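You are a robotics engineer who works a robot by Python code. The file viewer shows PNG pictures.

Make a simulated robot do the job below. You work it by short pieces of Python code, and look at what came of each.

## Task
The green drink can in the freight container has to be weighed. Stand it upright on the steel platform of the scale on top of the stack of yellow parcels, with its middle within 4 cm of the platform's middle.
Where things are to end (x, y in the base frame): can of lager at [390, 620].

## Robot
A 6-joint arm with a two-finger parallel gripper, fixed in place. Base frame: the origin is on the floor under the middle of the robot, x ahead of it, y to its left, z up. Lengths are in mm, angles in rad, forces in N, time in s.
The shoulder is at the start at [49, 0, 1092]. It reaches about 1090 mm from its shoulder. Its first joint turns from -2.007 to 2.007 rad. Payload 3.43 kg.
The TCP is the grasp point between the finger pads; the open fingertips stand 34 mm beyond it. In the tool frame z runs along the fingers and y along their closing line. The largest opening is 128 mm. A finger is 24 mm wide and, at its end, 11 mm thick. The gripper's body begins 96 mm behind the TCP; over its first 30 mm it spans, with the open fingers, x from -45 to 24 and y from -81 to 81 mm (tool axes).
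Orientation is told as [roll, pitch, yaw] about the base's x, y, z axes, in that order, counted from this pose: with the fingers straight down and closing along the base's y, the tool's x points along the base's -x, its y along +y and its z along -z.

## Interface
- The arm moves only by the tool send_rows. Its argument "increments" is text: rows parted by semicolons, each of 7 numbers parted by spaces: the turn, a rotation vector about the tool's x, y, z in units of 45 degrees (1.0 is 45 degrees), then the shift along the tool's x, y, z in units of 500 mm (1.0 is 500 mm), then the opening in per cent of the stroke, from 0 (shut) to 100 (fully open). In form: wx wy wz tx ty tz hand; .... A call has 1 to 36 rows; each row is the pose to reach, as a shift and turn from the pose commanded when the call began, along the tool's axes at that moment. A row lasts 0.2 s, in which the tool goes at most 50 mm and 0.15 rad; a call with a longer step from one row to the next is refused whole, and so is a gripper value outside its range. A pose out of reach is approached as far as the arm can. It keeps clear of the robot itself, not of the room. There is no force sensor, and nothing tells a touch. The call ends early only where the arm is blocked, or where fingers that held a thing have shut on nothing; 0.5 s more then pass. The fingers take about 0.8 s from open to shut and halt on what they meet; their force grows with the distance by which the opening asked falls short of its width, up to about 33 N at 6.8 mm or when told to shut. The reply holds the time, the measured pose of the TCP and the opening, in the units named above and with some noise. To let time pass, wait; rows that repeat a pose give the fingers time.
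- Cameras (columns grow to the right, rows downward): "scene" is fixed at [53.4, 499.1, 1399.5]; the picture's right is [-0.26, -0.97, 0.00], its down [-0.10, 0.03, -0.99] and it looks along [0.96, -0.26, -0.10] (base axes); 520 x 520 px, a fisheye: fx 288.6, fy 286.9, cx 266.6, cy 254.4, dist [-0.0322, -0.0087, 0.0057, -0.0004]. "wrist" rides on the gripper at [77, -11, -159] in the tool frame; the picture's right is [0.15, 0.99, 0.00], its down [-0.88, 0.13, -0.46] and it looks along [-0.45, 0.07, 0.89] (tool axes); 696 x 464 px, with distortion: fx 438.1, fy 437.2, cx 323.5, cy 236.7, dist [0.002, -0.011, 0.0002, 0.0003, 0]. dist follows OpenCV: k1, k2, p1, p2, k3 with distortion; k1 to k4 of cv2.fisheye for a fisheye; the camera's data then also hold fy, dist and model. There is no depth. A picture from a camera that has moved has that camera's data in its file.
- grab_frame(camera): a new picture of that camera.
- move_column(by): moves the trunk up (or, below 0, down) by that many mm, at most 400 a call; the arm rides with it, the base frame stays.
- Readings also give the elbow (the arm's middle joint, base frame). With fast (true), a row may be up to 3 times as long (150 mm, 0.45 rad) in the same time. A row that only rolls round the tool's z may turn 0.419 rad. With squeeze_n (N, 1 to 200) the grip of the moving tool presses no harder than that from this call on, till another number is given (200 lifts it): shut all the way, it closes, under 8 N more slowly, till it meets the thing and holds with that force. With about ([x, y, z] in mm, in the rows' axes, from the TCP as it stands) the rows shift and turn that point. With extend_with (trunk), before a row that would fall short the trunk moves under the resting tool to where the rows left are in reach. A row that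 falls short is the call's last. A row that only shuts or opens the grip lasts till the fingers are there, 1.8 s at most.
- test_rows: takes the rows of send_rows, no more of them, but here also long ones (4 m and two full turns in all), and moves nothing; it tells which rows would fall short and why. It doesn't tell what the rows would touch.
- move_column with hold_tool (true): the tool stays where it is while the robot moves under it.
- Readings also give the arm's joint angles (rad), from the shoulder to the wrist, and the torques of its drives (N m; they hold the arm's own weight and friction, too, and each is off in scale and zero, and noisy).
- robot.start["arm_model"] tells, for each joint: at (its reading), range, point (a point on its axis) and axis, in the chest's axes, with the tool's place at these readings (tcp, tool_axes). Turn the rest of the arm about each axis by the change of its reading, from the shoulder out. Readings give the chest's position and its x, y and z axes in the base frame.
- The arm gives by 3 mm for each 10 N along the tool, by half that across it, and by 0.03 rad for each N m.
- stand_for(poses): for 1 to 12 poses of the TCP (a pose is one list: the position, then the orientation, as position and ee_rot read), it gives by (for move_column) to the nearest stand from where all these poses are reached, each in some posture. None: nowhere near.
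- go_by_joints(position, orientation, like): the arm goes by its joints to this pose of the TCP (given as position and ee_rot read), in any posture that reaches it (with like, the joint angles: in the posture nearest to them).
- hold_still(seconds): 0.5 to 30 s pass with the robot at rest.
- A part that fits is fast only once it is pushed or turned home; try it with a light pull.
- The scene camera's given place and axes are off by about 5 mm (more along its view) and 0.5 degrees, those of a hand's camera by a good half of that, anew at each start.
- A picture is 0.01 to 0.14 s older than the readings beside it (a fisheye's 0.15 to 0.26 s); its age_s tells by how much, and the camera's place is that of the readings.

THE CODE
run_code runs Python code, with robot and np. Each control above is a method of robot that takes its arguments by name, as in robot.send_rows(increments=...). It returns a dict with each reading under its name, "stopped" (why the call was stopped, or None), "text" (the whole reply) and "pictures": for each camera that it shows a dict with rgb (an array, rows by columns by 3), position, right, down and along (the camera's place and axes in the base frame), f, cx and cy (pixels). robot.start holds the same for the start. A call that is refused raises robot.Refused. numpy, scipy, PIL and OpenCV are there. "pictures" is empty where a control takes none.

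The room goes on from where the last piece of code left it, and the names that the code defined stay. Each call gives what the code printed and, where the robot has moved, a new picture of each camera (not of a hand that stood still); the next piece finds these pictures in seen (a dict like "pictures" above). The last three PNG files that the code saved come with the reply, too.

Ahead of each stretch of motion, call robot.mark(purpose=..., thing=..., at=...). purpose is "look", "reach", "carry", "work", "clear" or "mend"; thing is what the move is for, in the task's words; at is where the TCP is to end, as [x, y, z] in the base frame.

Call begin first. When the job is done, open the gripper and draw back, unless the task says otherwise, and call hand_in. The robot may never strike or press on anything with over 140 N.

Request:
begin()

```text
The code runs in /workdir/runs/start0.
time_s: 0.0
position: [559.9, 92.0, 1198.4]
ee_rot: [0.0, -0.002, 0.002]
finger_gap: 127.9
joint angles: [-0.178, 0.145, 0.0, 1.653, 0.0, 1.344, 0.178]
joint torques: [1.4, -28.72, -0.67, -13.84, 0.05, 0.09, 0.3]
elbow: [148.5, 20.0, 1500.1]
trunk travel left (down, up): [-607.0, 183.0]
chest position: [49.2, 0.4, 1091.0]
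chest axes: [[1.0, 0.0, 0.0], [0.0, 1.0, 0.0], [0.0, 0.0, 1.0]]
at 0 s; pictures: scene, wrist
```

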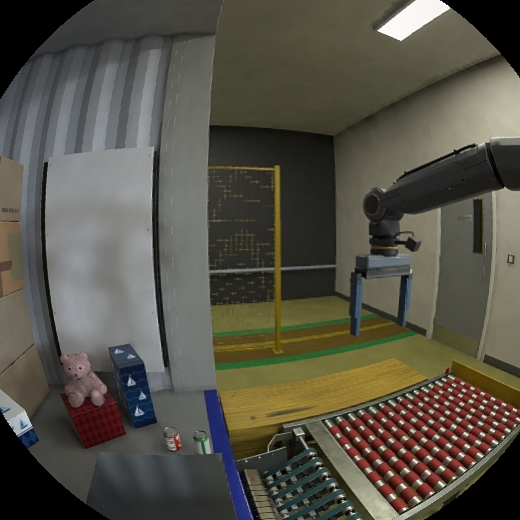

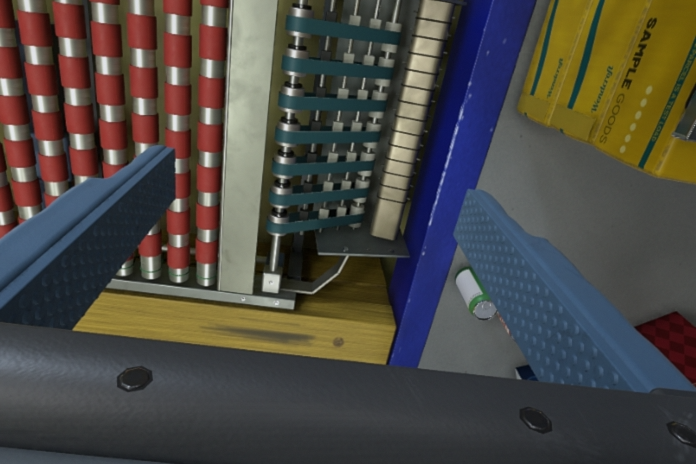

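```python
import cv2
from PIL import Image
s=robot.start
for k,v in s.items():
    if k!='pictures': print(k,v)
for c,p in s['pictures'].items():
    print(c,{k:v for k,v in p.items() if k!='rgb'})
sc=s['pictures']['scene']['rgb']; wr=s['pictures']['wrist']['rgb']
Image.fromarray(sc[320:520,0:300]).resize((1500,1000),Image.LANCZOS).save('a.png')
Image.fromarray(wr).resize((1392,928),Image.LANCZOS).save('b.png')
Image.fromarray(sc).resize((1300,1300),Image.LANCZOS).save('c.png')
```

```text
stopped None
text time_s: 0.0
position: [559.9, 92.0, 1198.4]
ee_rot: [0.0, -0.002, 0.002]
finger_gap: 127.9
joint angles: [-0.178, 0.145, 0.0, 1.653, 0.0, 1.344, 0.178]
joint torques: [1.4, -28.72, -0.67, -13.84, 0.05, 0.09, 0.3]
elbow: [148.5, 20.0, 1500.1]
trunk travel left (down, up): [-607.0, 183.0]
chest position: [49.2, 0.4, 1091.0]
chest axes: [[1.0, 0.0, 0.0], [0.0, 1.0, 0.0], [0.0, 0.0, 1.0]]
time_s 0.0
position [559.9, 92.0, 1198.4]
ee_rot [0.0, -0.002, 0.002]
finger_gap 127.9
joint angles [-0.178, 0.145, 0.0, 1.653, 0.0, 1.344, 0.178]
joint torques [1.4, -28.72, -0.67, -13.84, 0.05, 0.09, 0.3]
elbow [148.5, 20.0, 1500.1]
trunk travel left (down, up) [-607.0, 183.0]
chest position [49.2, 0.4, 1091.0]
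chest axes [[1.0, 0.0, 0.0], [0.0, 1.0, 0.0], [0.0, 0.0, 1.0]]
arm_model {'at': [-0.17802, 0.14399, 0.0, 1.653, 0.0, 1.34443, 0.17785], 'range': [[-1.95477, 1.95477], [-0.31416, 2.70526], [0.0, 0.0], [0.03491, 2.56563], [-2.86234, 2.86234], [-2.00713, 2.00713], [-3.00197, 3.00197]], 'point': [[0.0, 0.0, -99.9], [0.0, 0.0, 0.1], [17.8, 3.2, 124.8], [99.3, 17.8, 409.9], [237.3, 42.6, 419.7], [511.2, 91.9, 355.7], [511.2, 91.9, 285.7]], 'axis': [[0.0, 0.0, -1.0], [-0.177, 0.9842, 0.0], [0.0, 0.0, 0.0], [-0.177, 0.9842, 0.0], [0.9591, 0.1725, -0.2243], [-0.177, 0.9842, 0.0], [0.0001, 0.0, -1.0]], 'slides': [False, False, False, False, False, False, False], 'tcp': [511.2, 91.9, 104.7], 'tool_axes': [[-1.0, -0.0001, -0.0001], [-0.0001, 1.0, 0.0], [0.0001, 0.0, -1.0]]}
scene {'position': array([  53.4,  499.1, 1399.5]), 'right': array([-0.2615, -0.9652,  0.    ]), 'down': array([-0.0963,  0.0261, -0.995 ]), 'along': array([ 0.9604, -0.2602, -0.0998]), 'f': 288.6, 'cx': 266.6, 'cy': 254.4, 'fy': 286.9, 'dist': array([-0.0322, -0.0087,  0.0057, -0.0004]), 'model': 'fisheye', 'age_s': 0.2}
wrist {'position': array([ 483. ,   79.5, 1355.6]), 'right': array([-1.460e-01,  9.893e-01, -9.000e-04]), 'down': array([0.8812, 0.1304, 0.4544]), 'along': array([ 0.4496,  0.0656, -0.8908]), 'f': 438.1, 'cx': 323.5, 'cy': 236.7, 'fy': 437.2, 'dist': array([ 0.002 , -0.011 ,  0.0002,  0.0003,  0.    ]), 'model': 'radial', 'age_s': 0.027}
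at 0 s; pictures: a.png, b.png, c.png
```

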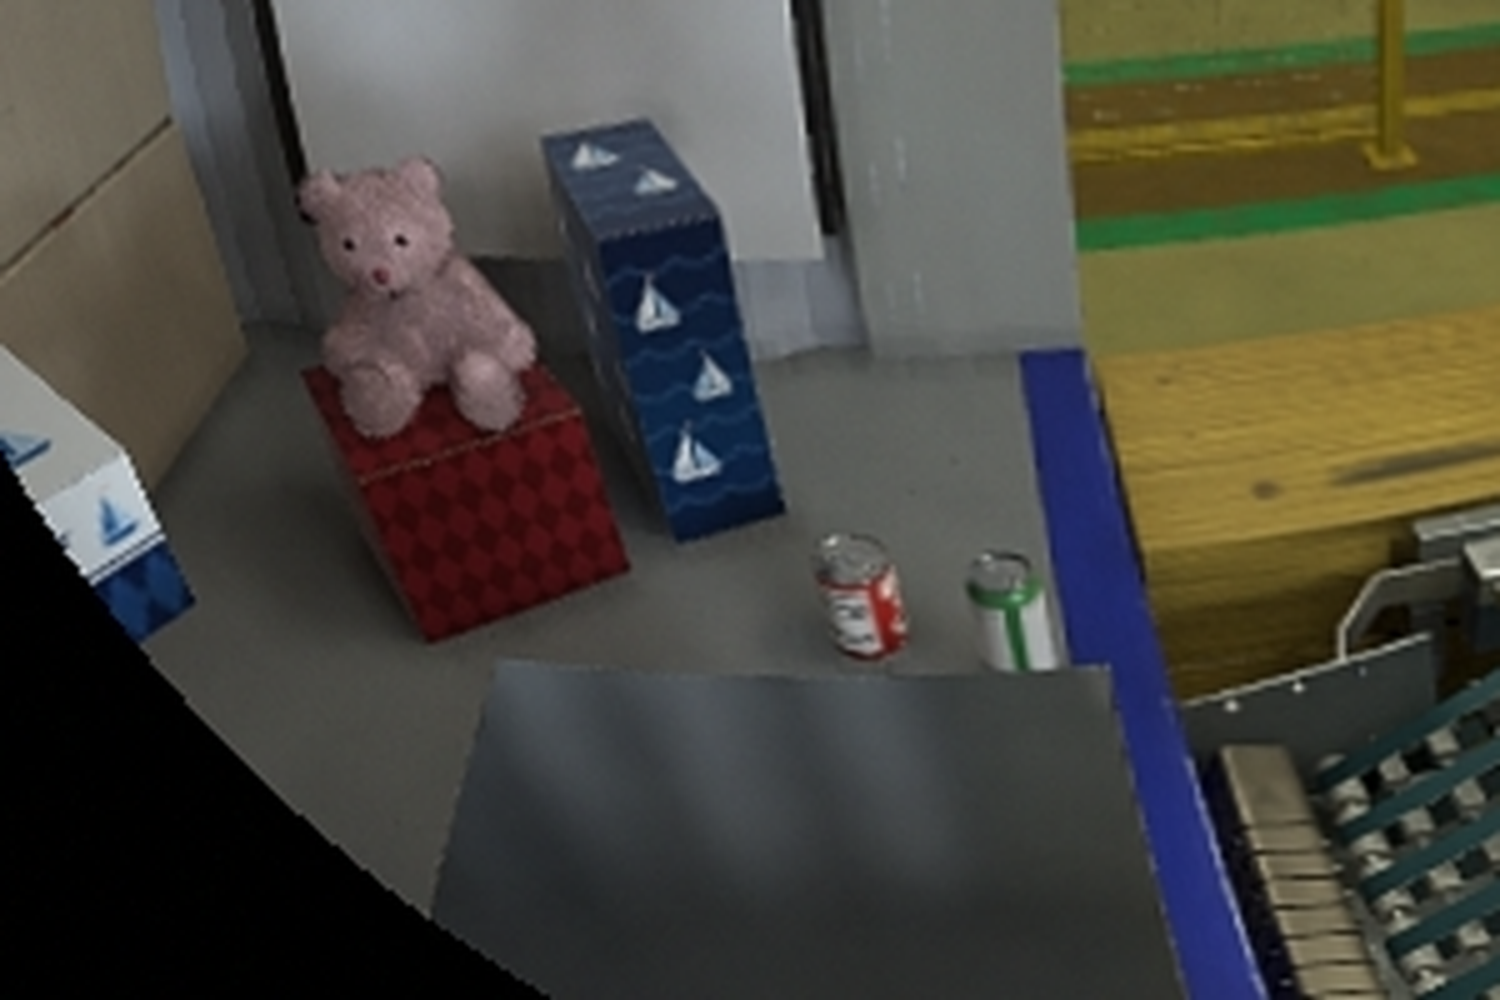

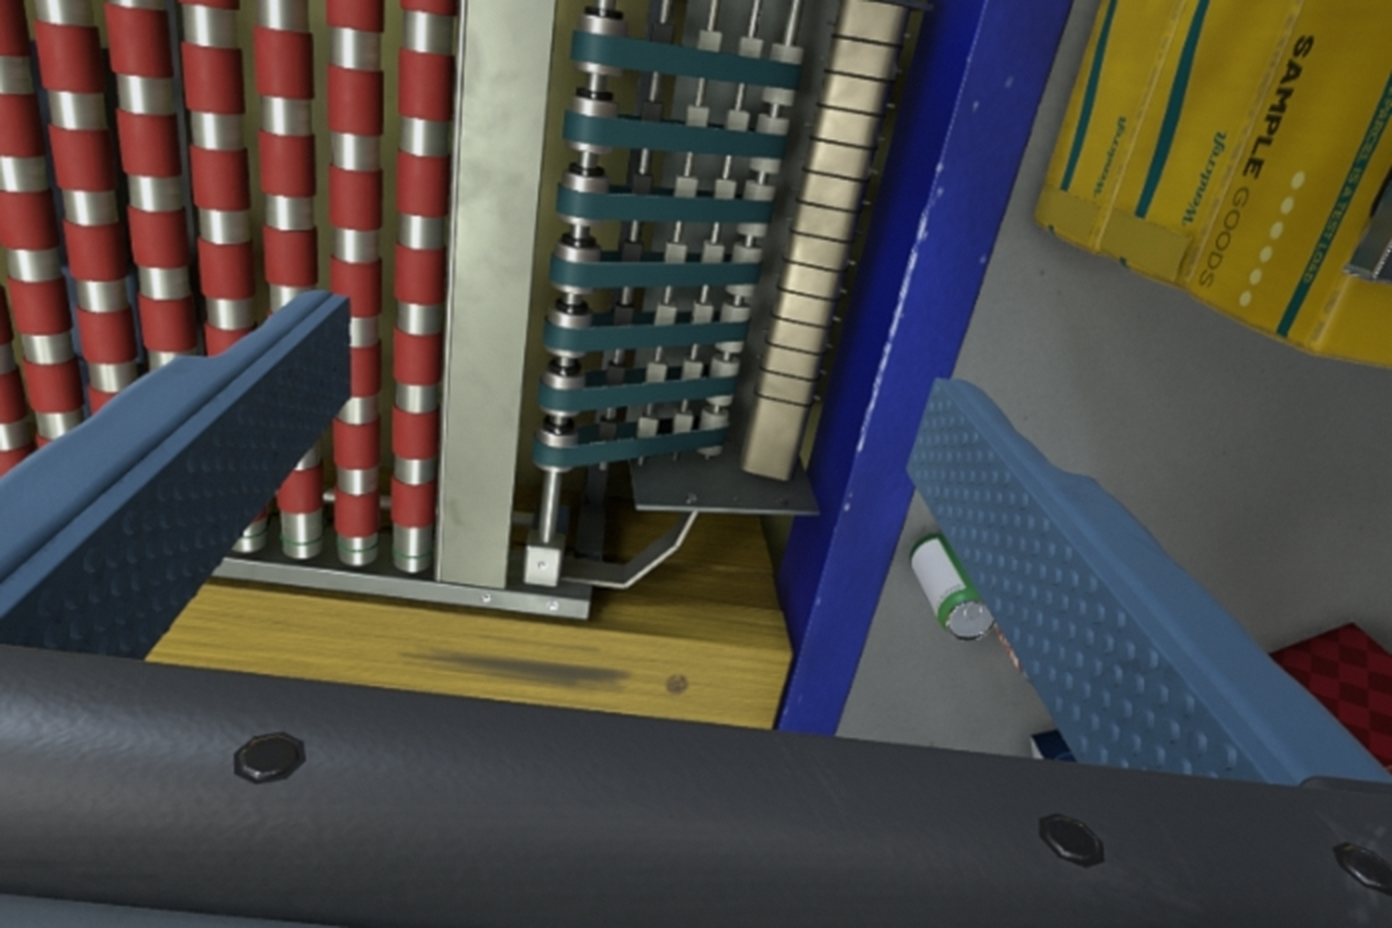

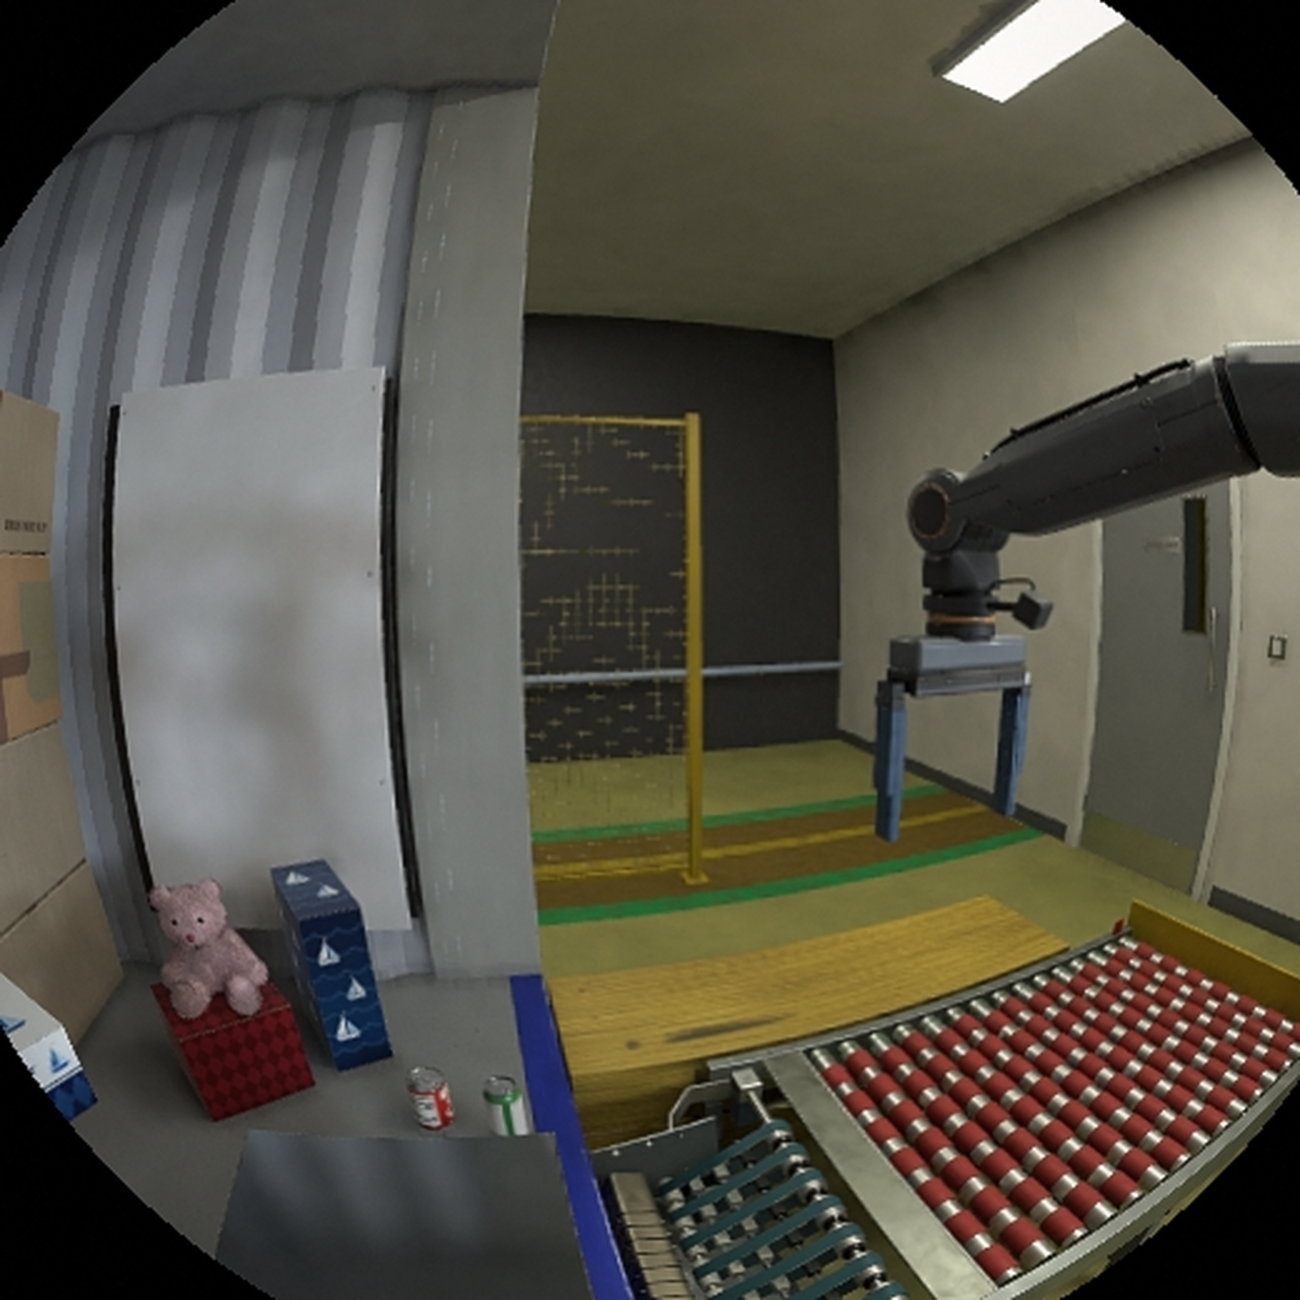

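```python
from scipy.spatial.transform import Rotation as Rot
def ray(p,u,v):
    K=np.array([[p['f'],0,p['cx']],[0,p['fy'],p['cy']],[0,0,1.]])
    pt=np.array([[[u,v]]],float)
    if p['model']=='fisheye': n=cv2.fisheye.undistortPoints(pt,K,np.array(p['dist'],float))[0,0]
    else: n=cv2.undistortPoints(pt,K,np.array(p['dist'],float))[0,0]
    d=n[0]*np.array(p['right'])+n[1]*np.array(p['down'])+np.array(p['along'])
    return np.array(p['position'],float),d/np.linalg.norm(d)
def proj(p,X):
    X=np.atleast_2d(np.array(X,float))-p['position']
    c=np.stack([X@p['right'],X@p['down'],X@p['along']],1)
    K=np.array([[p['f'],0,p['cx']],[0,p['fy'],p['cy']],[0,0,1.]])
    if p['model']=='fisheye': return cv2.fisheye.projectPoints(c[:,None,:],np.zeros(3),np.zeros(3),K,np.array(p['dist'],float))[0][:,0]
    return cv2.projectPoints(c,np.zeros(3),np.zeros(3),K,np.array(p['dist'],float))[0][:,0]
def tri(*rs):
    A=np.zeros((3,3));b=np.zeros(3)
    for o,d in rs:
        M=np.eye(3)-np.outer(d,d);A+=M;b+=M@o
    X=np.linalg.solve(A,b)
    return X.round(1),[round(float(np.linalg.norm(np.cross(X-o,d))),1) for o,d in rs]
def onz(p,u,v,z):
    o,d=ray(p,u,v);return (o+d*(z-o[2])/d[2]).round(1)
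def avg(cam,n=6):
    ps=[robot.grab_frame(camera=cam)['pictures'][cam] for i in range(n)]
    p=dict(ps[-1]);p['rgb']=np.mean([q['rgb'].astype(float) for q in ps],0).round().astype(np.uint8)
    for k in ['position','right','down','along']: p[k]=np.mean([q[k] for q in ps],0)
    return p
def crop(p,x0,y0,x1,y1,k,name,gam=1.0,pts=None,step=10):
    im=p['rgb'][y0:y1,x0:x1].astype(float)/255
    im=(im**gam*255).astype(np.uint8)
    im=cv2.resize(im,None,fx=k,fy=k,interpolation=cv2.INTER_CUBIC)
    for x in range((x0+step-1)//step*step,x1,step):
        X=int((x-x0+.5)*k);cv2.line(im,(X,0),(X,8),(255,255,0),1);cv2.putText(im,str(x),(X-12,20),0,.4,(255,255,0),1)
    for y in range((y0+step-1)//step*step,y1,step):
        Y=int((y-y0+.5)*k);cv2.line(im,(0,Y),(8,Y),(255,255,0),1);cv2.putText(im,str(y),(10,Y+4),0,.4,(255,255,0),1)
    if pts is not None:
        for u,v in pts: cv2.circle(im,(int(round((u-x0+.5)*k-.5)),int(round((v-y0+.5)*k-.5))),1,(255,0,255),-1)
    Image.fromarray(im).save(name)
S0=avg('scene');W0=avg('wrist')
crop(S0,150,410,240,470,14,'a.png',.8)
crop(W0,440,250,530,340,11,'b.png',.8)
crop(W0,596,40,696,200,7,'c.png',.7)
print(tri(ray(S0,199.5,433.5),ray(W0,483.7,309.3)))
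print(tri(ray(S0,221.6,452.6),ray(W0,672,134)))
```

```text
(array([1026.8,  529.4,  538.9]), [0.6, 0.6])
(array([544.6, 469.3, 889.4]), [4.8, 4.8])
at 0 s; pictures: a.png, b.png, c.png
```

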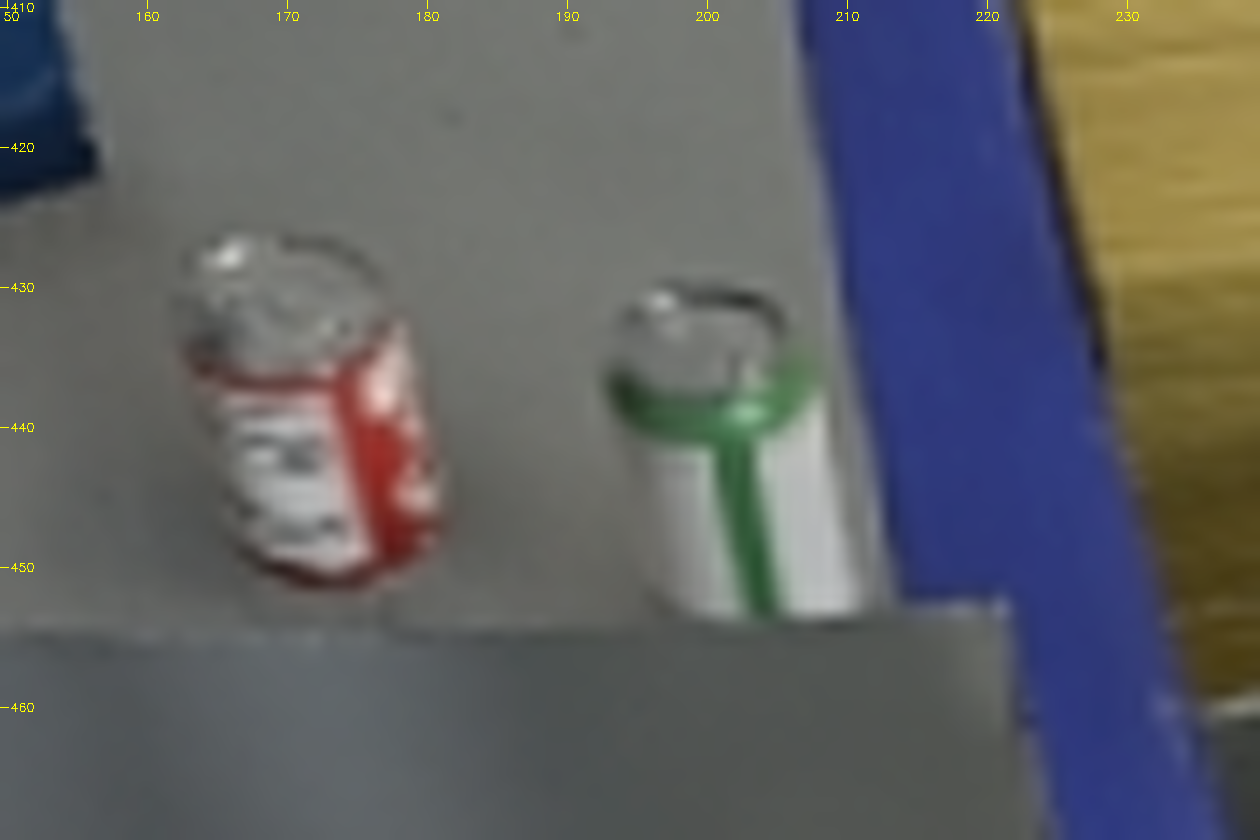

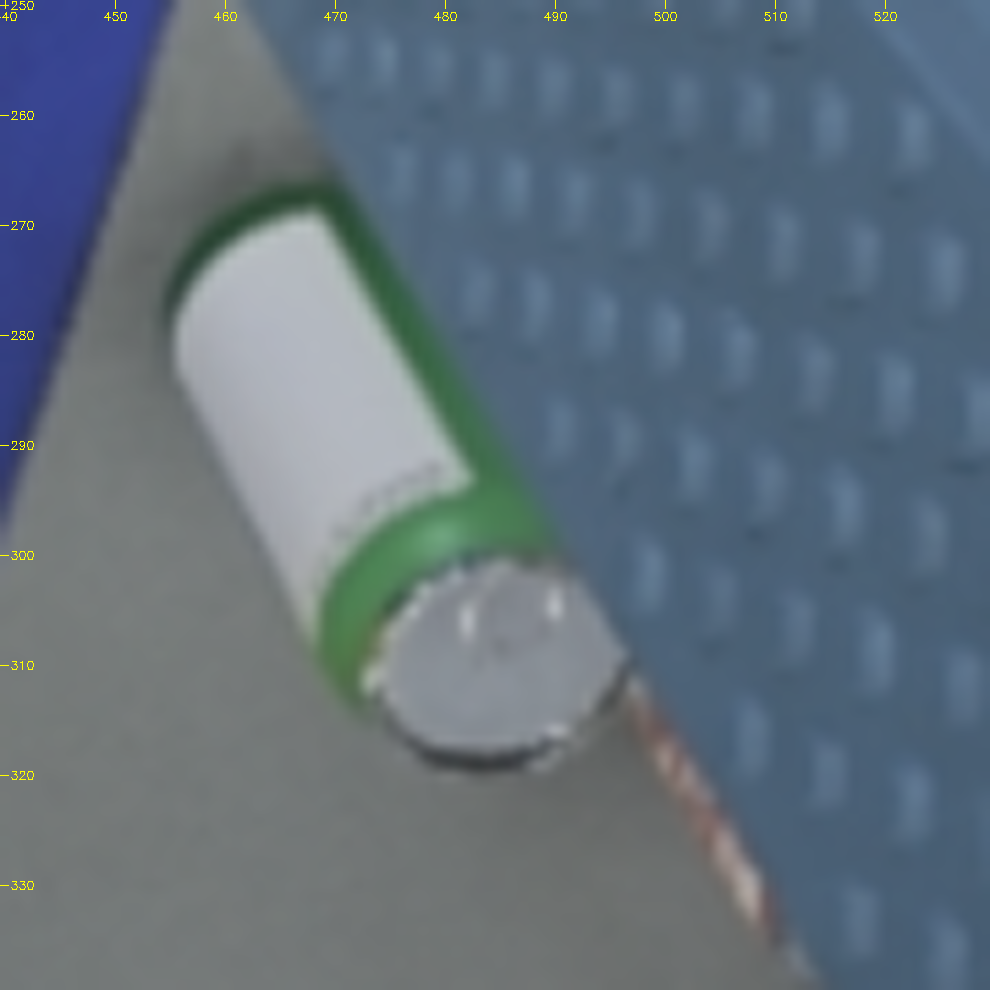

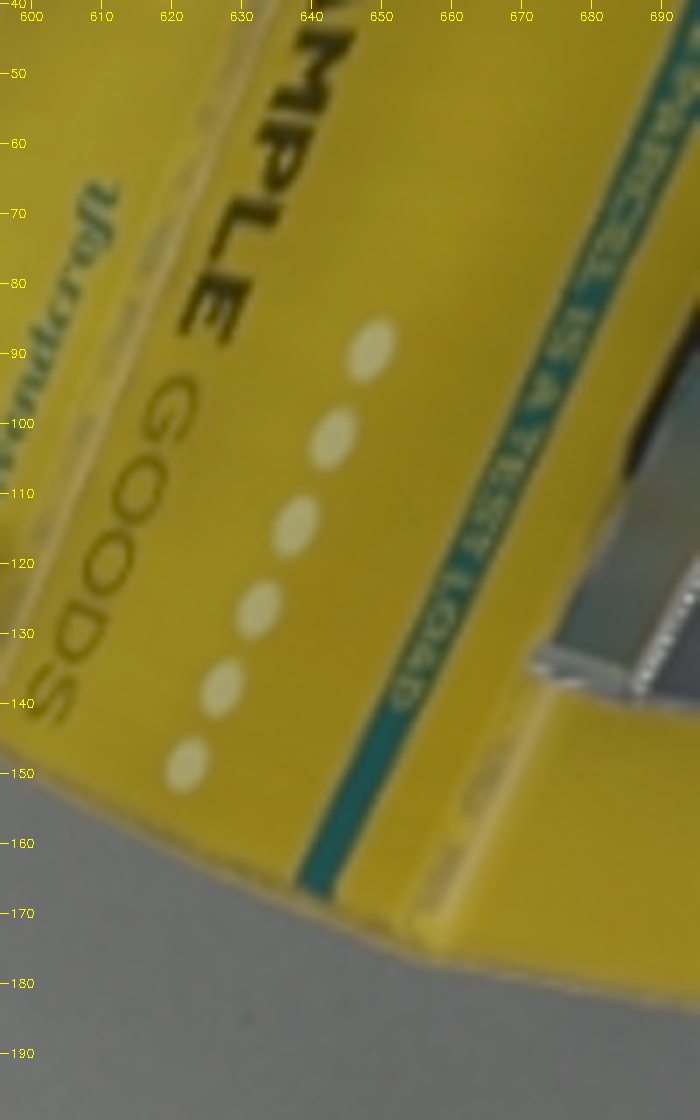

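```python
print('lid',tri(ray(S0,199.5,434),ray(W0,484.4,309.7)))
print('platform corner',tri(ray(S0,221.4,452.4),ray(W0,686,139)))
for z in (880,900,920):
    print(z,onz(S0,221.4,452.4,z),onz(S0,99,451.7,z),onz(S0,236,519,z),onz(S0,86,503,z))
def circ(c,r,z,n=40):
    a=np.linspace(0,2*np.pi,n,endpoint=False);return np.stack([c[0]+r*np.cos(a),c[1]+r*np.sin(a),z+0*a],1)
c,_=tri(ray(S0,199.5,434),ray(W0,484.4,309.7))
P=np.vstack([circ(c,27,c[2]),circ(c,33,c[2]-20),circ(c,33,c[2]-160)])
crop(W0,440,250,530,340,11,'b.png',.8,proj(W0,P))
crop(S0,150,410,240,470,14,'a.png',.8,proj(S0,P))
zf=c[2]-168
print('red can', onz(S0,173,446,zf), onz(S0,170,431.5,zf+115))
for nm,uv in dict(blue1=(135.5,428),blue2=(156.5,422.5),red1=(85,448),red2=(125.5,433.5),wall=(175,391),wall2=(203,390),sill=(204,390),sill2=(213,452),wb=(38.5,440)).items(): print(nm,onz(S0,*uv,zf))
print('stack foot',onz(W0,517,110,zf))
print('sill',onz(W0,418,365,zf),onz(W0,536,0,zf))
for z in (370,400,450,500):
    print(z,onz(W0,418,365,z),onz(W0,536,0,z),onz(S0,204,390,z),onz(S0,213.5,452,z))
print('side plate',tri(ray(S0,285.5,446.5),ray(W0,318,254)))
```

```text
lid (array([1026.8,  530.6,  537.6]), [1.1, 1.1])
platform corner (array([542.5, 473.1, 898.9]), [0.8, 0.8])
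880 [560.  471.7 880. ] [559.5 777.9 880. ] [351.2 476.5 880. ] [383.1 778.2 880. ]
900 [540.5 472.8 900. ] [540.  767.2 900. ] [339.7 477.4 900. ] [370.4 767.5 900. ]
920 [521.  473.8 920. ] [520.5 756.5 920. ] [328.3 478.2 920. ] [357.7 756.8 920. ]
red can [1126.5  674.3  369.6] [1112.8  668.6  484.6]
blue1 [1274.2  881.7  369.6]
blue2 [1328.   767.   369.6]
red1 [1071.6 1134.5  369.6]
red2 [1221.8  931.9  369.6]
wall [1664.8  666.1  369.6]
wall2 [1661.   483.6  369.6]
sill [1660.2  477.2  369.6]
sill2 [1066.1  483.7  369.6]
wb [1066.8 1428.8  369.6]
stack foot [608.  527.5 369.6]
sill [1363.5  492.2  369.6] [396.8 491.6 369.6]
370 [1363.1  492.   370. ] [396.9 491.4 370. ] [1659.6  477.2  370. ] [1065.4  481.3  370. ]
400 [1336.3  479.5  400. ] [399.5 478.9 400. ] [1612.8  477.8  400. ] [1035.9  481.8  400. ]
450 [1291.7  458.5  450. ] [403.8 458.  450. ] [1534.8  478.9  450. ] [986.8 482.7 450. ]
500 [1247.   437.6  500. ] [408.2 437.1 500. ] [1456.8  479.9  500. ] [937.6 483.6 500. ]
side plate (array([1027.3,  143.8,  376. ]), [1.7, 1.7])
at 0 s; pictures: b.png, a.png
```

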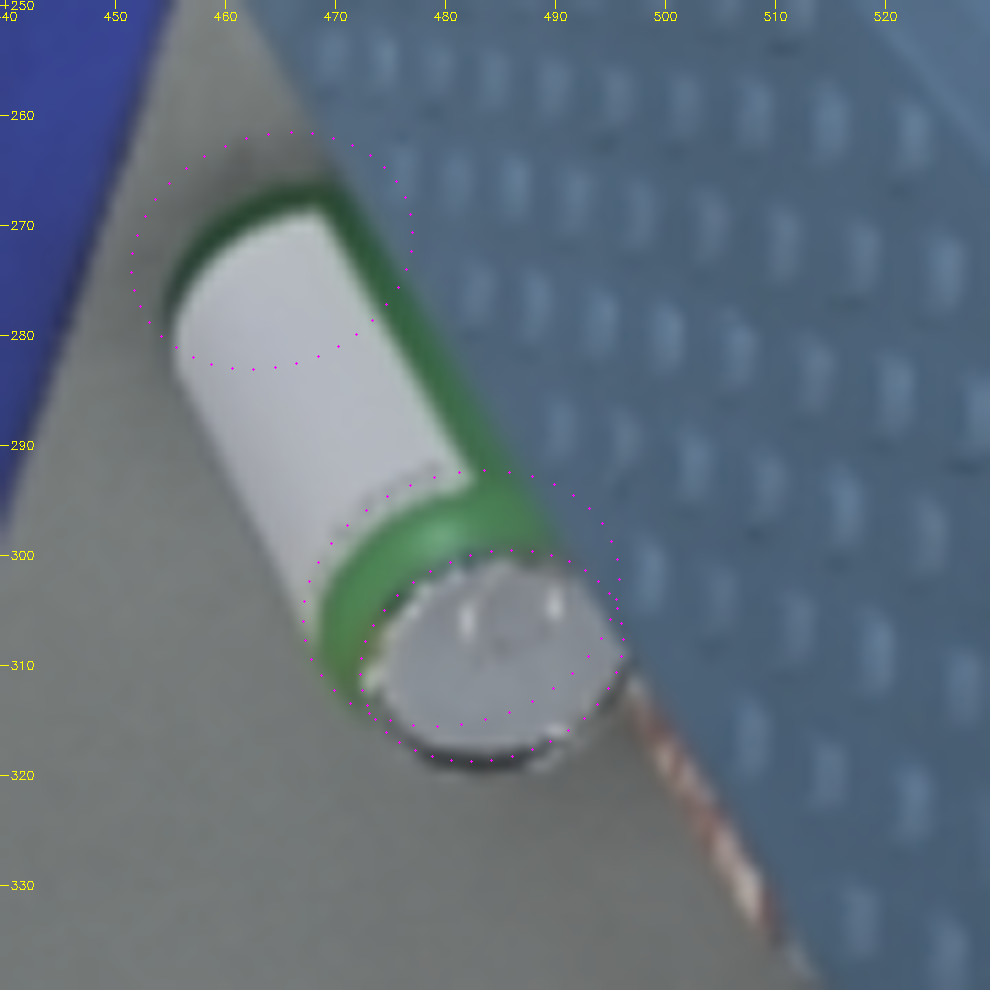

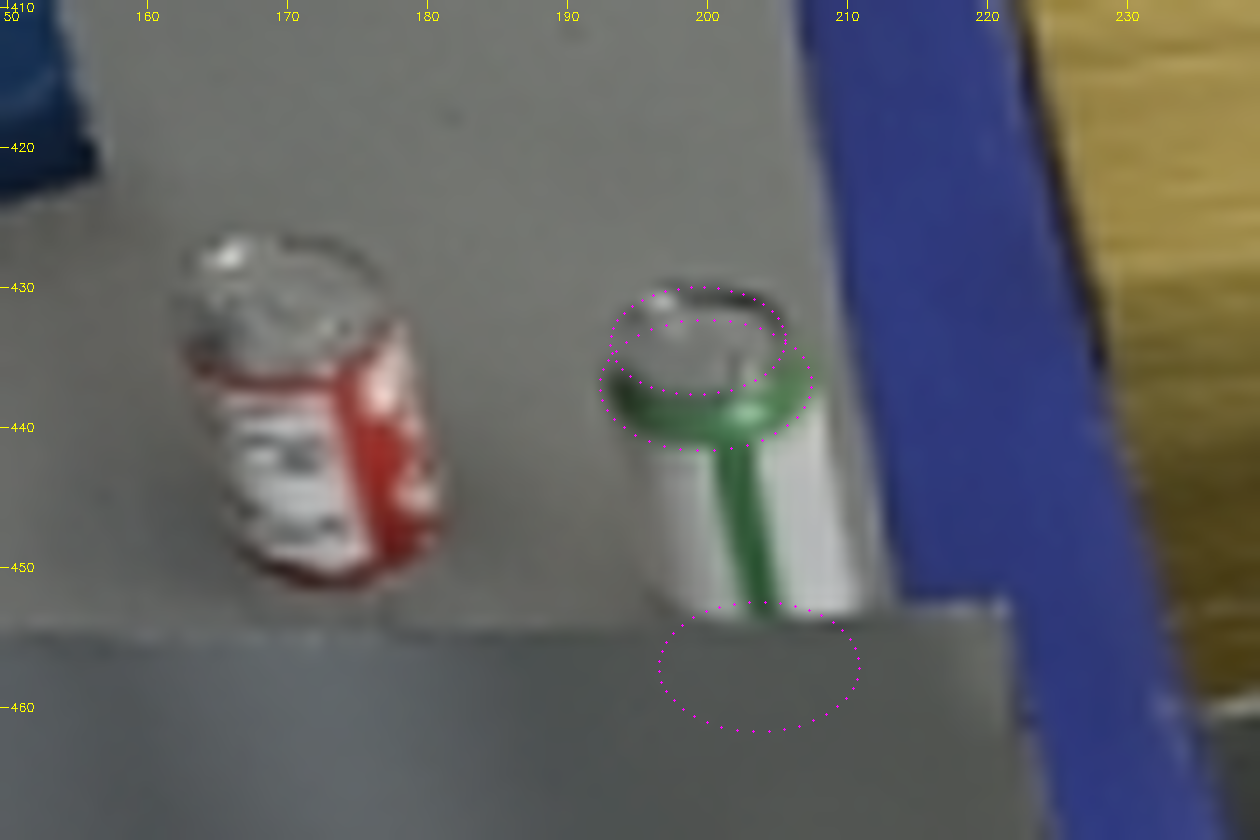

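```python
R0=np.diag([-1.,1,-1])
def Rof(e): return Rot.from_euler('xyz',e).as_matrix()@R0
def eof(R): return Rot.from_matrix(R@R0.T).as_euler('xyz')
yaw=np.arctan2(530,1027-49);yp=np.arctan2(620,390-49)
print(yaw,yp)
print(Rof([0,-1.0,yaw])[:,2])
for pit in (0,-.3,-.5,-.7,-.9,-1.05,-1.2,-1.35,-1.57):
    out=[]
    for poses in ([[1027,530,490,0,pit,yaw]],[[390,620,1000,0,pit,yp]],[[1027,530,490,0,pit,yaw],[390,620,1000,0,pit,yp]]):
        try:
            r=robot.stand_for(poses=poses);out.append(r['text'])
        except Exception as e: out.append(str(e))
    print(pit,out)
```

```text
0.49662036884266253 1.0679531158670357
[ 0.73981946  0.40092466 -0.54030231]
0 ['by: None', 'by: 0.0', 'by: None']
-0.3 ['by: None', 'by: 0.0', 'by: None']
-0.5 ['by: None', 'by: 0.0', 'by: None']
-0.7 ['by: None', 'by: 0.0', 'by: None']
-0.9 ['by: -600.0', 'by: 0.0', 'by: -500.0']
-1.05 ['by: -600.0', 'by: 0.0', 'by: -500.0']
-1.2 ['by: -600.0', 'by: 0.0', 'by: -500.0']
-1.35 ['by: -600.0', 'by: 0.0', 'by: -500.0']
-1.57 ['by: -600.0', 'by: 0.0', 'by: -600.0']
at 0 s; pictures: scene, wrist
```

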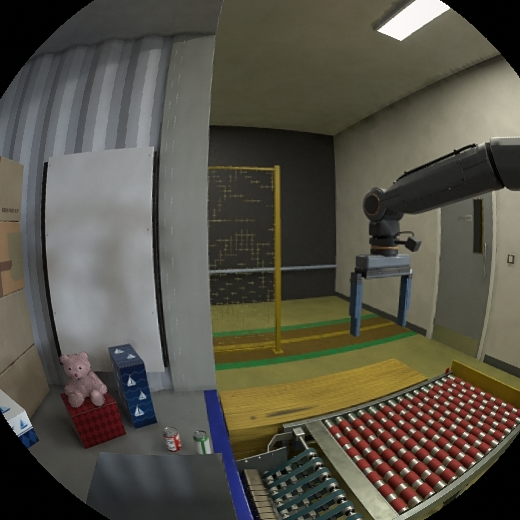

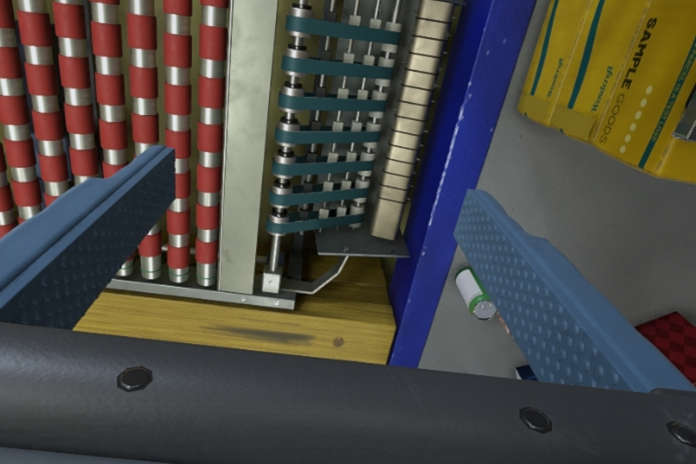

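```python
crop(S0,220,400,400,520,8,'a.png',.7)
crop(W0,190,180,430,330,6,'b.png',.7)
crop(S0,340,340,520,520,7,'c.png',.7)
```

```text
at 0 s; pictures: a.png, b.png, c.png
```

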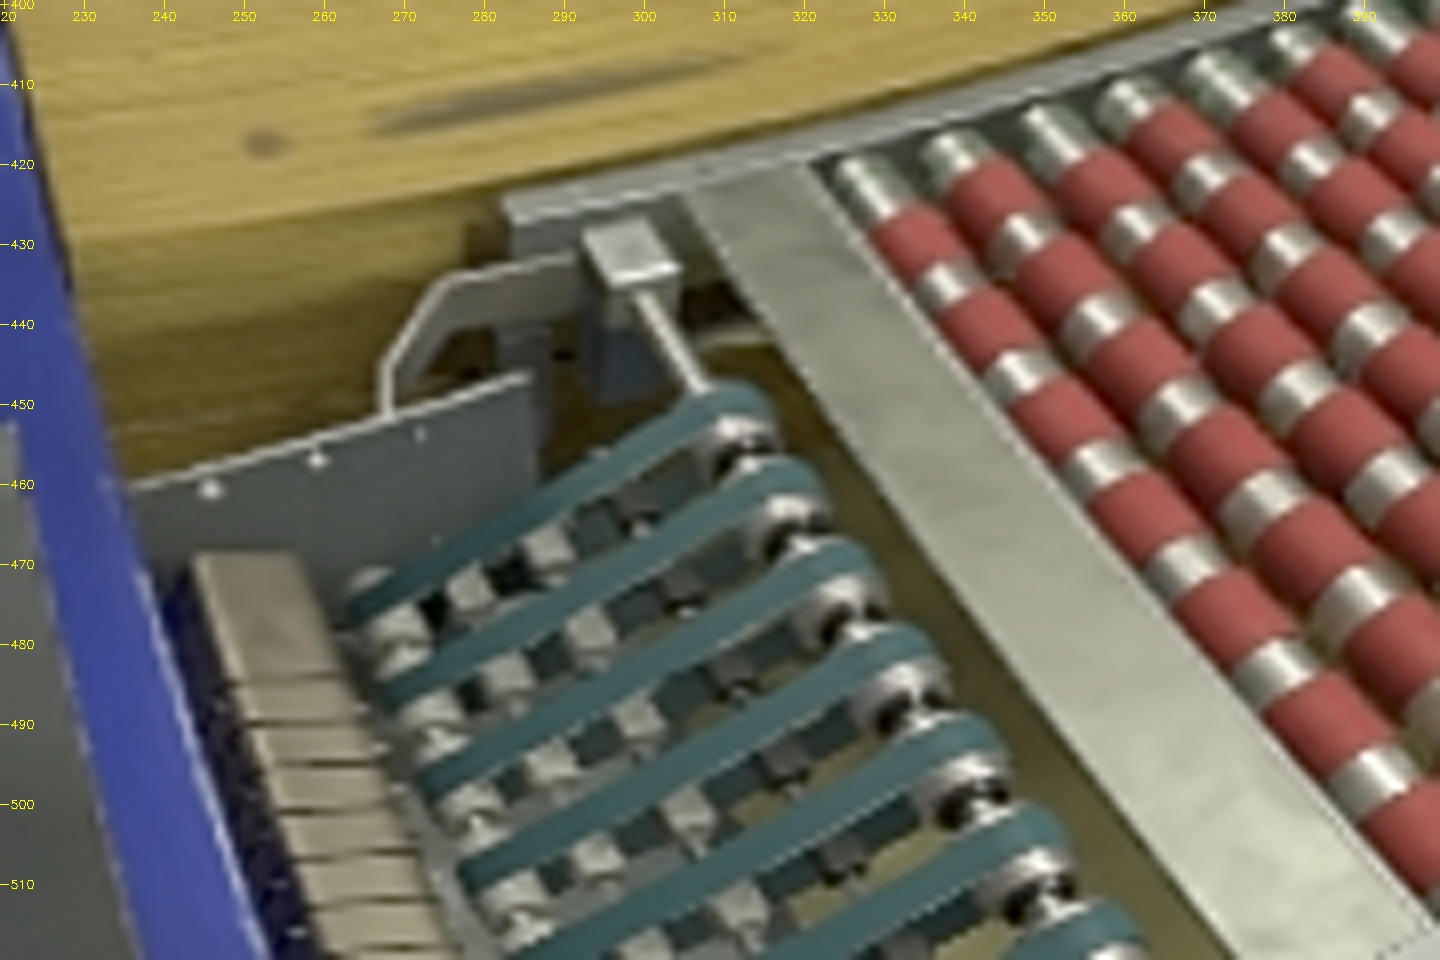

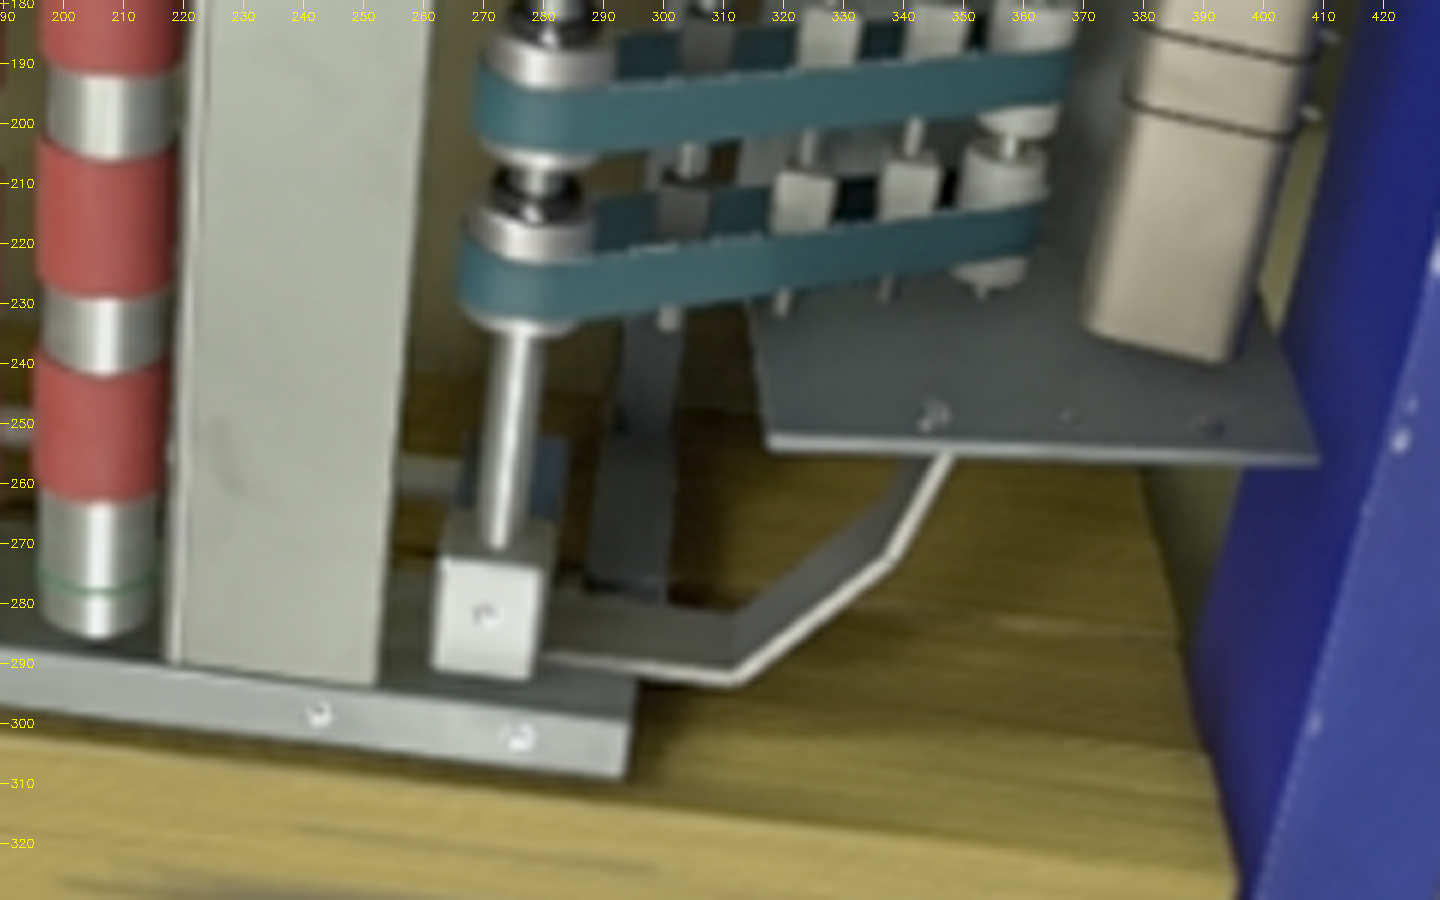

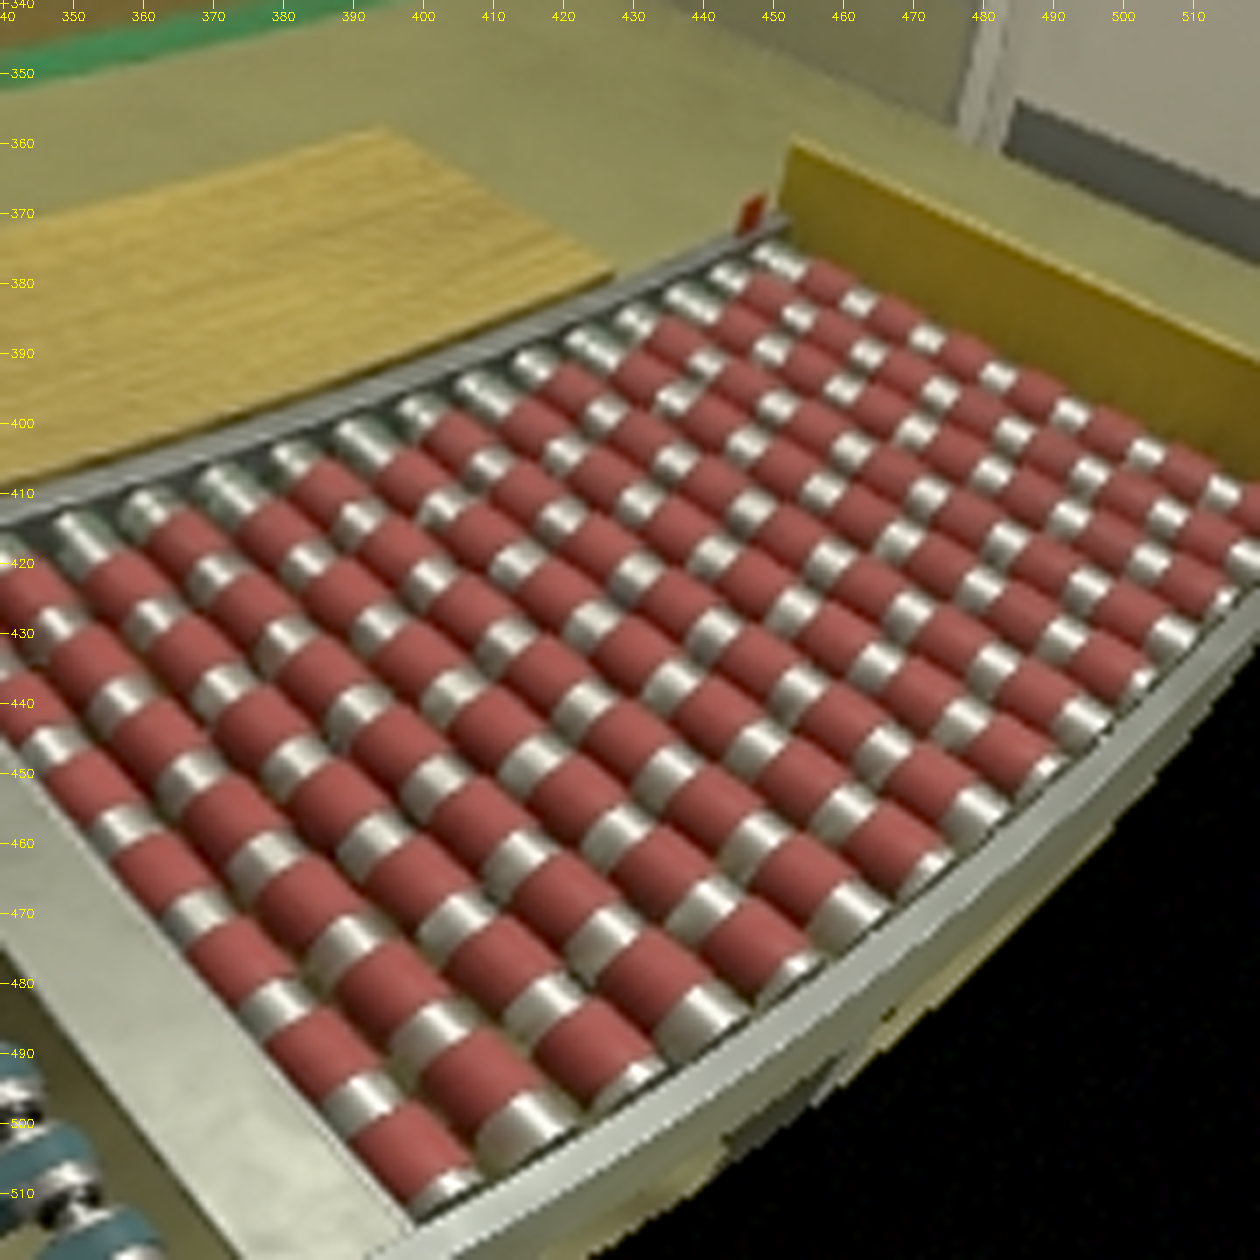

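```python
for nm,a,b in [('rail end',(282,424.3),(293.5,308.7)),('block',(298,430.5),(270.5,282.5)),('plate',(305,424),(252,293.5)),('plate2',(320,420),(218.5,290)),('knot',(252.5,417.3),(338,341.5)),('pulley',(311,449),(277,228)),('beige',(244,468.7),(393,239.5)),('beige2',(256,468.7),(371,234)),('bend',(275.5,434.5),(312,293))]:
    print(nm,tri(ray(S0,*a),ray(W0,*b)))
print('near rail',onz(S0,398,515,490),onz(S0,410,519,490),onz(S0,518,425,490))
print(robot.stand_for(poses=[[1027,530,490,0,-1.2,yaw]]).keys())
def by(poses):
    return robot.stand_for(poses=poses)['by']
for z in (1300,1100,900,700,600,500,400,300):
    lo,hi=900,1800
    b=None
    for i in range(7):
        m=(lo+hi)/2;q=by([[m,0,z,0,-1.57,0]])
        if q is None: hi=m
        else: lo=m;b=q
    print(z,lo,b)
```

```text
rail end (array([1211.4,  102.1,  371.2]), [1.2, 1.2])
block (array([1148.6,   32.2,  354.4]), [1.1, 1.1])
plate (array([1179.5,  -15.5,  367.5]), [2.1, 2.1])
plate2 (array([1181.6, -105.1,  368.6]), [1.2, 1.2])
knot (array([1298.1,  240.6,  384.2]), [0.1, 0.1])
pulley (array([973.1,  33.2, 369.6]), [0.5, 0.5])
beige (array([1009.4,  351.5,  273.5]), [0.2, 0.2])
beige2 (array([1011.2,  292. ,  255.1]), [0.9, 0.9])
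bend (array([1178. ,  147.7,  332.8]), [1.8, 1.8])
near rail [378.  -35.3 490. ] [335.6 -59.2 490. ] [ 375.5 -860.7  490. ]
dict_keys(['stopped', 'text', 'by', 'pictures'])
1300 1068.75 0.0
1100 1125.0 -200.0
900 1181.25 -400.0
700 1237.5 -600.0
600 1258.59375 -600.0
500 1265.625 -600.0
400 1258.59375 -600.0
300 1244.53125 -600.0
at 0 s; pictures: scene, wrist
```

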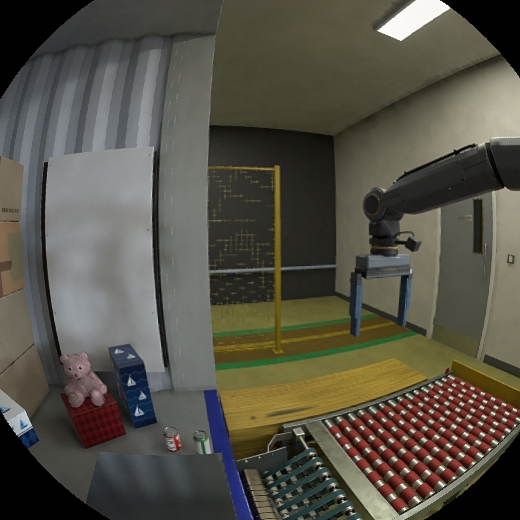

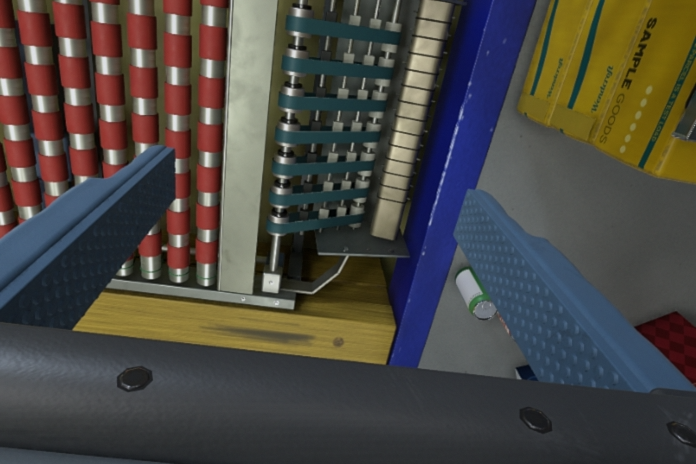

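```python
for z in (800,820,840,860): print(z,onz(W0,657,176,z))
print(onz(W0,517,110,392))
def rows_for(p0,Rc,poses,hands):
    out=[]
    for (p,R),h in zip(poses,hands):
        w=Rot.from_matrix(Rc.T@R).as_rotvec()/(np.pi/4);t=Rc.T@(np.array(p)-p0)/500
        out.append(' '.join(f'{v:.5f}' for v in [*w,*t])+f' {h:.1f}')
    return '; '.join(out)
p0=np.array(s['position']);Rc=Rof(s['ee_rot'])
for pit in (-.9,-1.05,-1.2):
    print(robot.test_rows(increments=rows_for(p0,Rc,[([1027,530,485],Rof([0,pit,.56]))],[100]))['text'])
for pit in (-.75,-.8,-.85,-.9,-1.0,-1.1,-1.2,-1.3):
    print(pit,by([[1027,530,485,0,pit,.56]]),by([[1027,530,485,0,pit,.56]]*2),by([[1027,530,485,0,pit,.56],[390,620,1040,0,pit,1.25]]))
```

```text
800 [608.4 546.3 800. ]
820 [603.9 529.5 820. ]
840 [599.4 512.7 840. ]
860 [594.8 495.9 860. ]
[605.1 517.3 392. ]
would fall short: row 1 (row 1: the arm is stretched; short by 226.0 mm and 0.244 rad; the last pose is in reach with the trunk moved by -350.0 mm; with extend_with the robot looks for a place from which the rows are in reach)
would fall short: row 1 (row 1: the arm is stretched; short by 207.0 mm and 0.244 rad; the last pose is in reach with the trunk moved by -300.0 mm; with extend_with the robot looks for a place from which the rows are in reach)
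would fall short: row 1 (row 1: the arm can't take that pose from this posture; short by 391.0 mm and 0.541 rad; the last pose is in reach with the trunk moved by -300.0 mm; with extend_with the robot looks for a place from which the rows are in reach)
-0.75 None None None
-0.8 None None None
-0.85 -600.0 -600.0 None
-0.9 -600.0 -600.0 -500.0
-1.0 -600.0 -600.0 -500.0
-1.1 -600.0 -600.0 -400.0
-1.2 -600.0 -600.0 -500.0
-1.3 -600.0 -600.0 -500.0
at 0 s; pictures: scene, wrist
```

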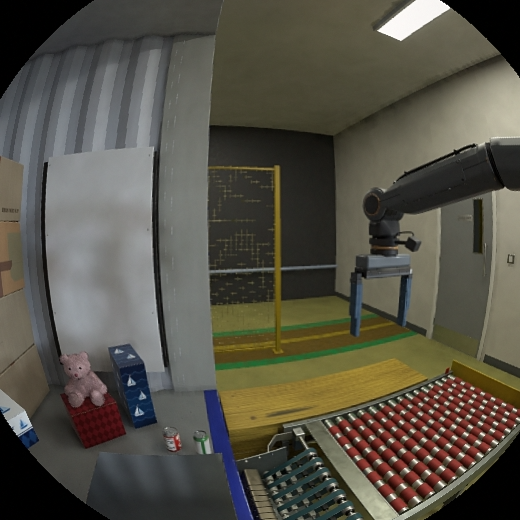

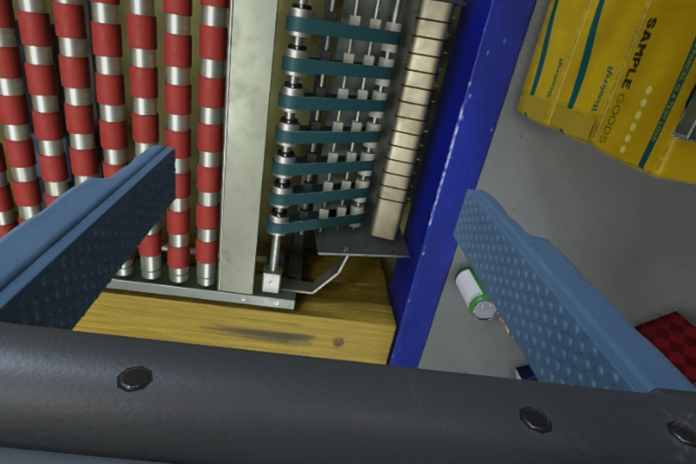

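```python
robot.mark(purpose="reach",thing="green drink can",at=[560,92,798])
r=robot.move_column(by=-400)
print(r['text'])
```

```text
time_s: 5.4
position: [561.0, 91.9, 796.6]
ee_rot: [0.0, -0.002, 0.002]
finger_gap: 127.9
joint angles: [-0.227, -0.112, 0.0, 1.939, 0.0, 1.314, 0.227]
joint torques: [1.73, -17.54, -0.49, -13.64, 0.1, -0.02, 0.28]
elbow: [151.3, -3.5, 1111.4]
trunk travel left (down, up): [-207.0, 583.0]
chest position: [160.9, 0.3, 691.7]
chest axes: [[1.0, 0.0, 0.0], [0.0, 1.0, 0.0], [0.0, 0.0, 1.0]]
at 5 s; pictures: scene, wrist
```

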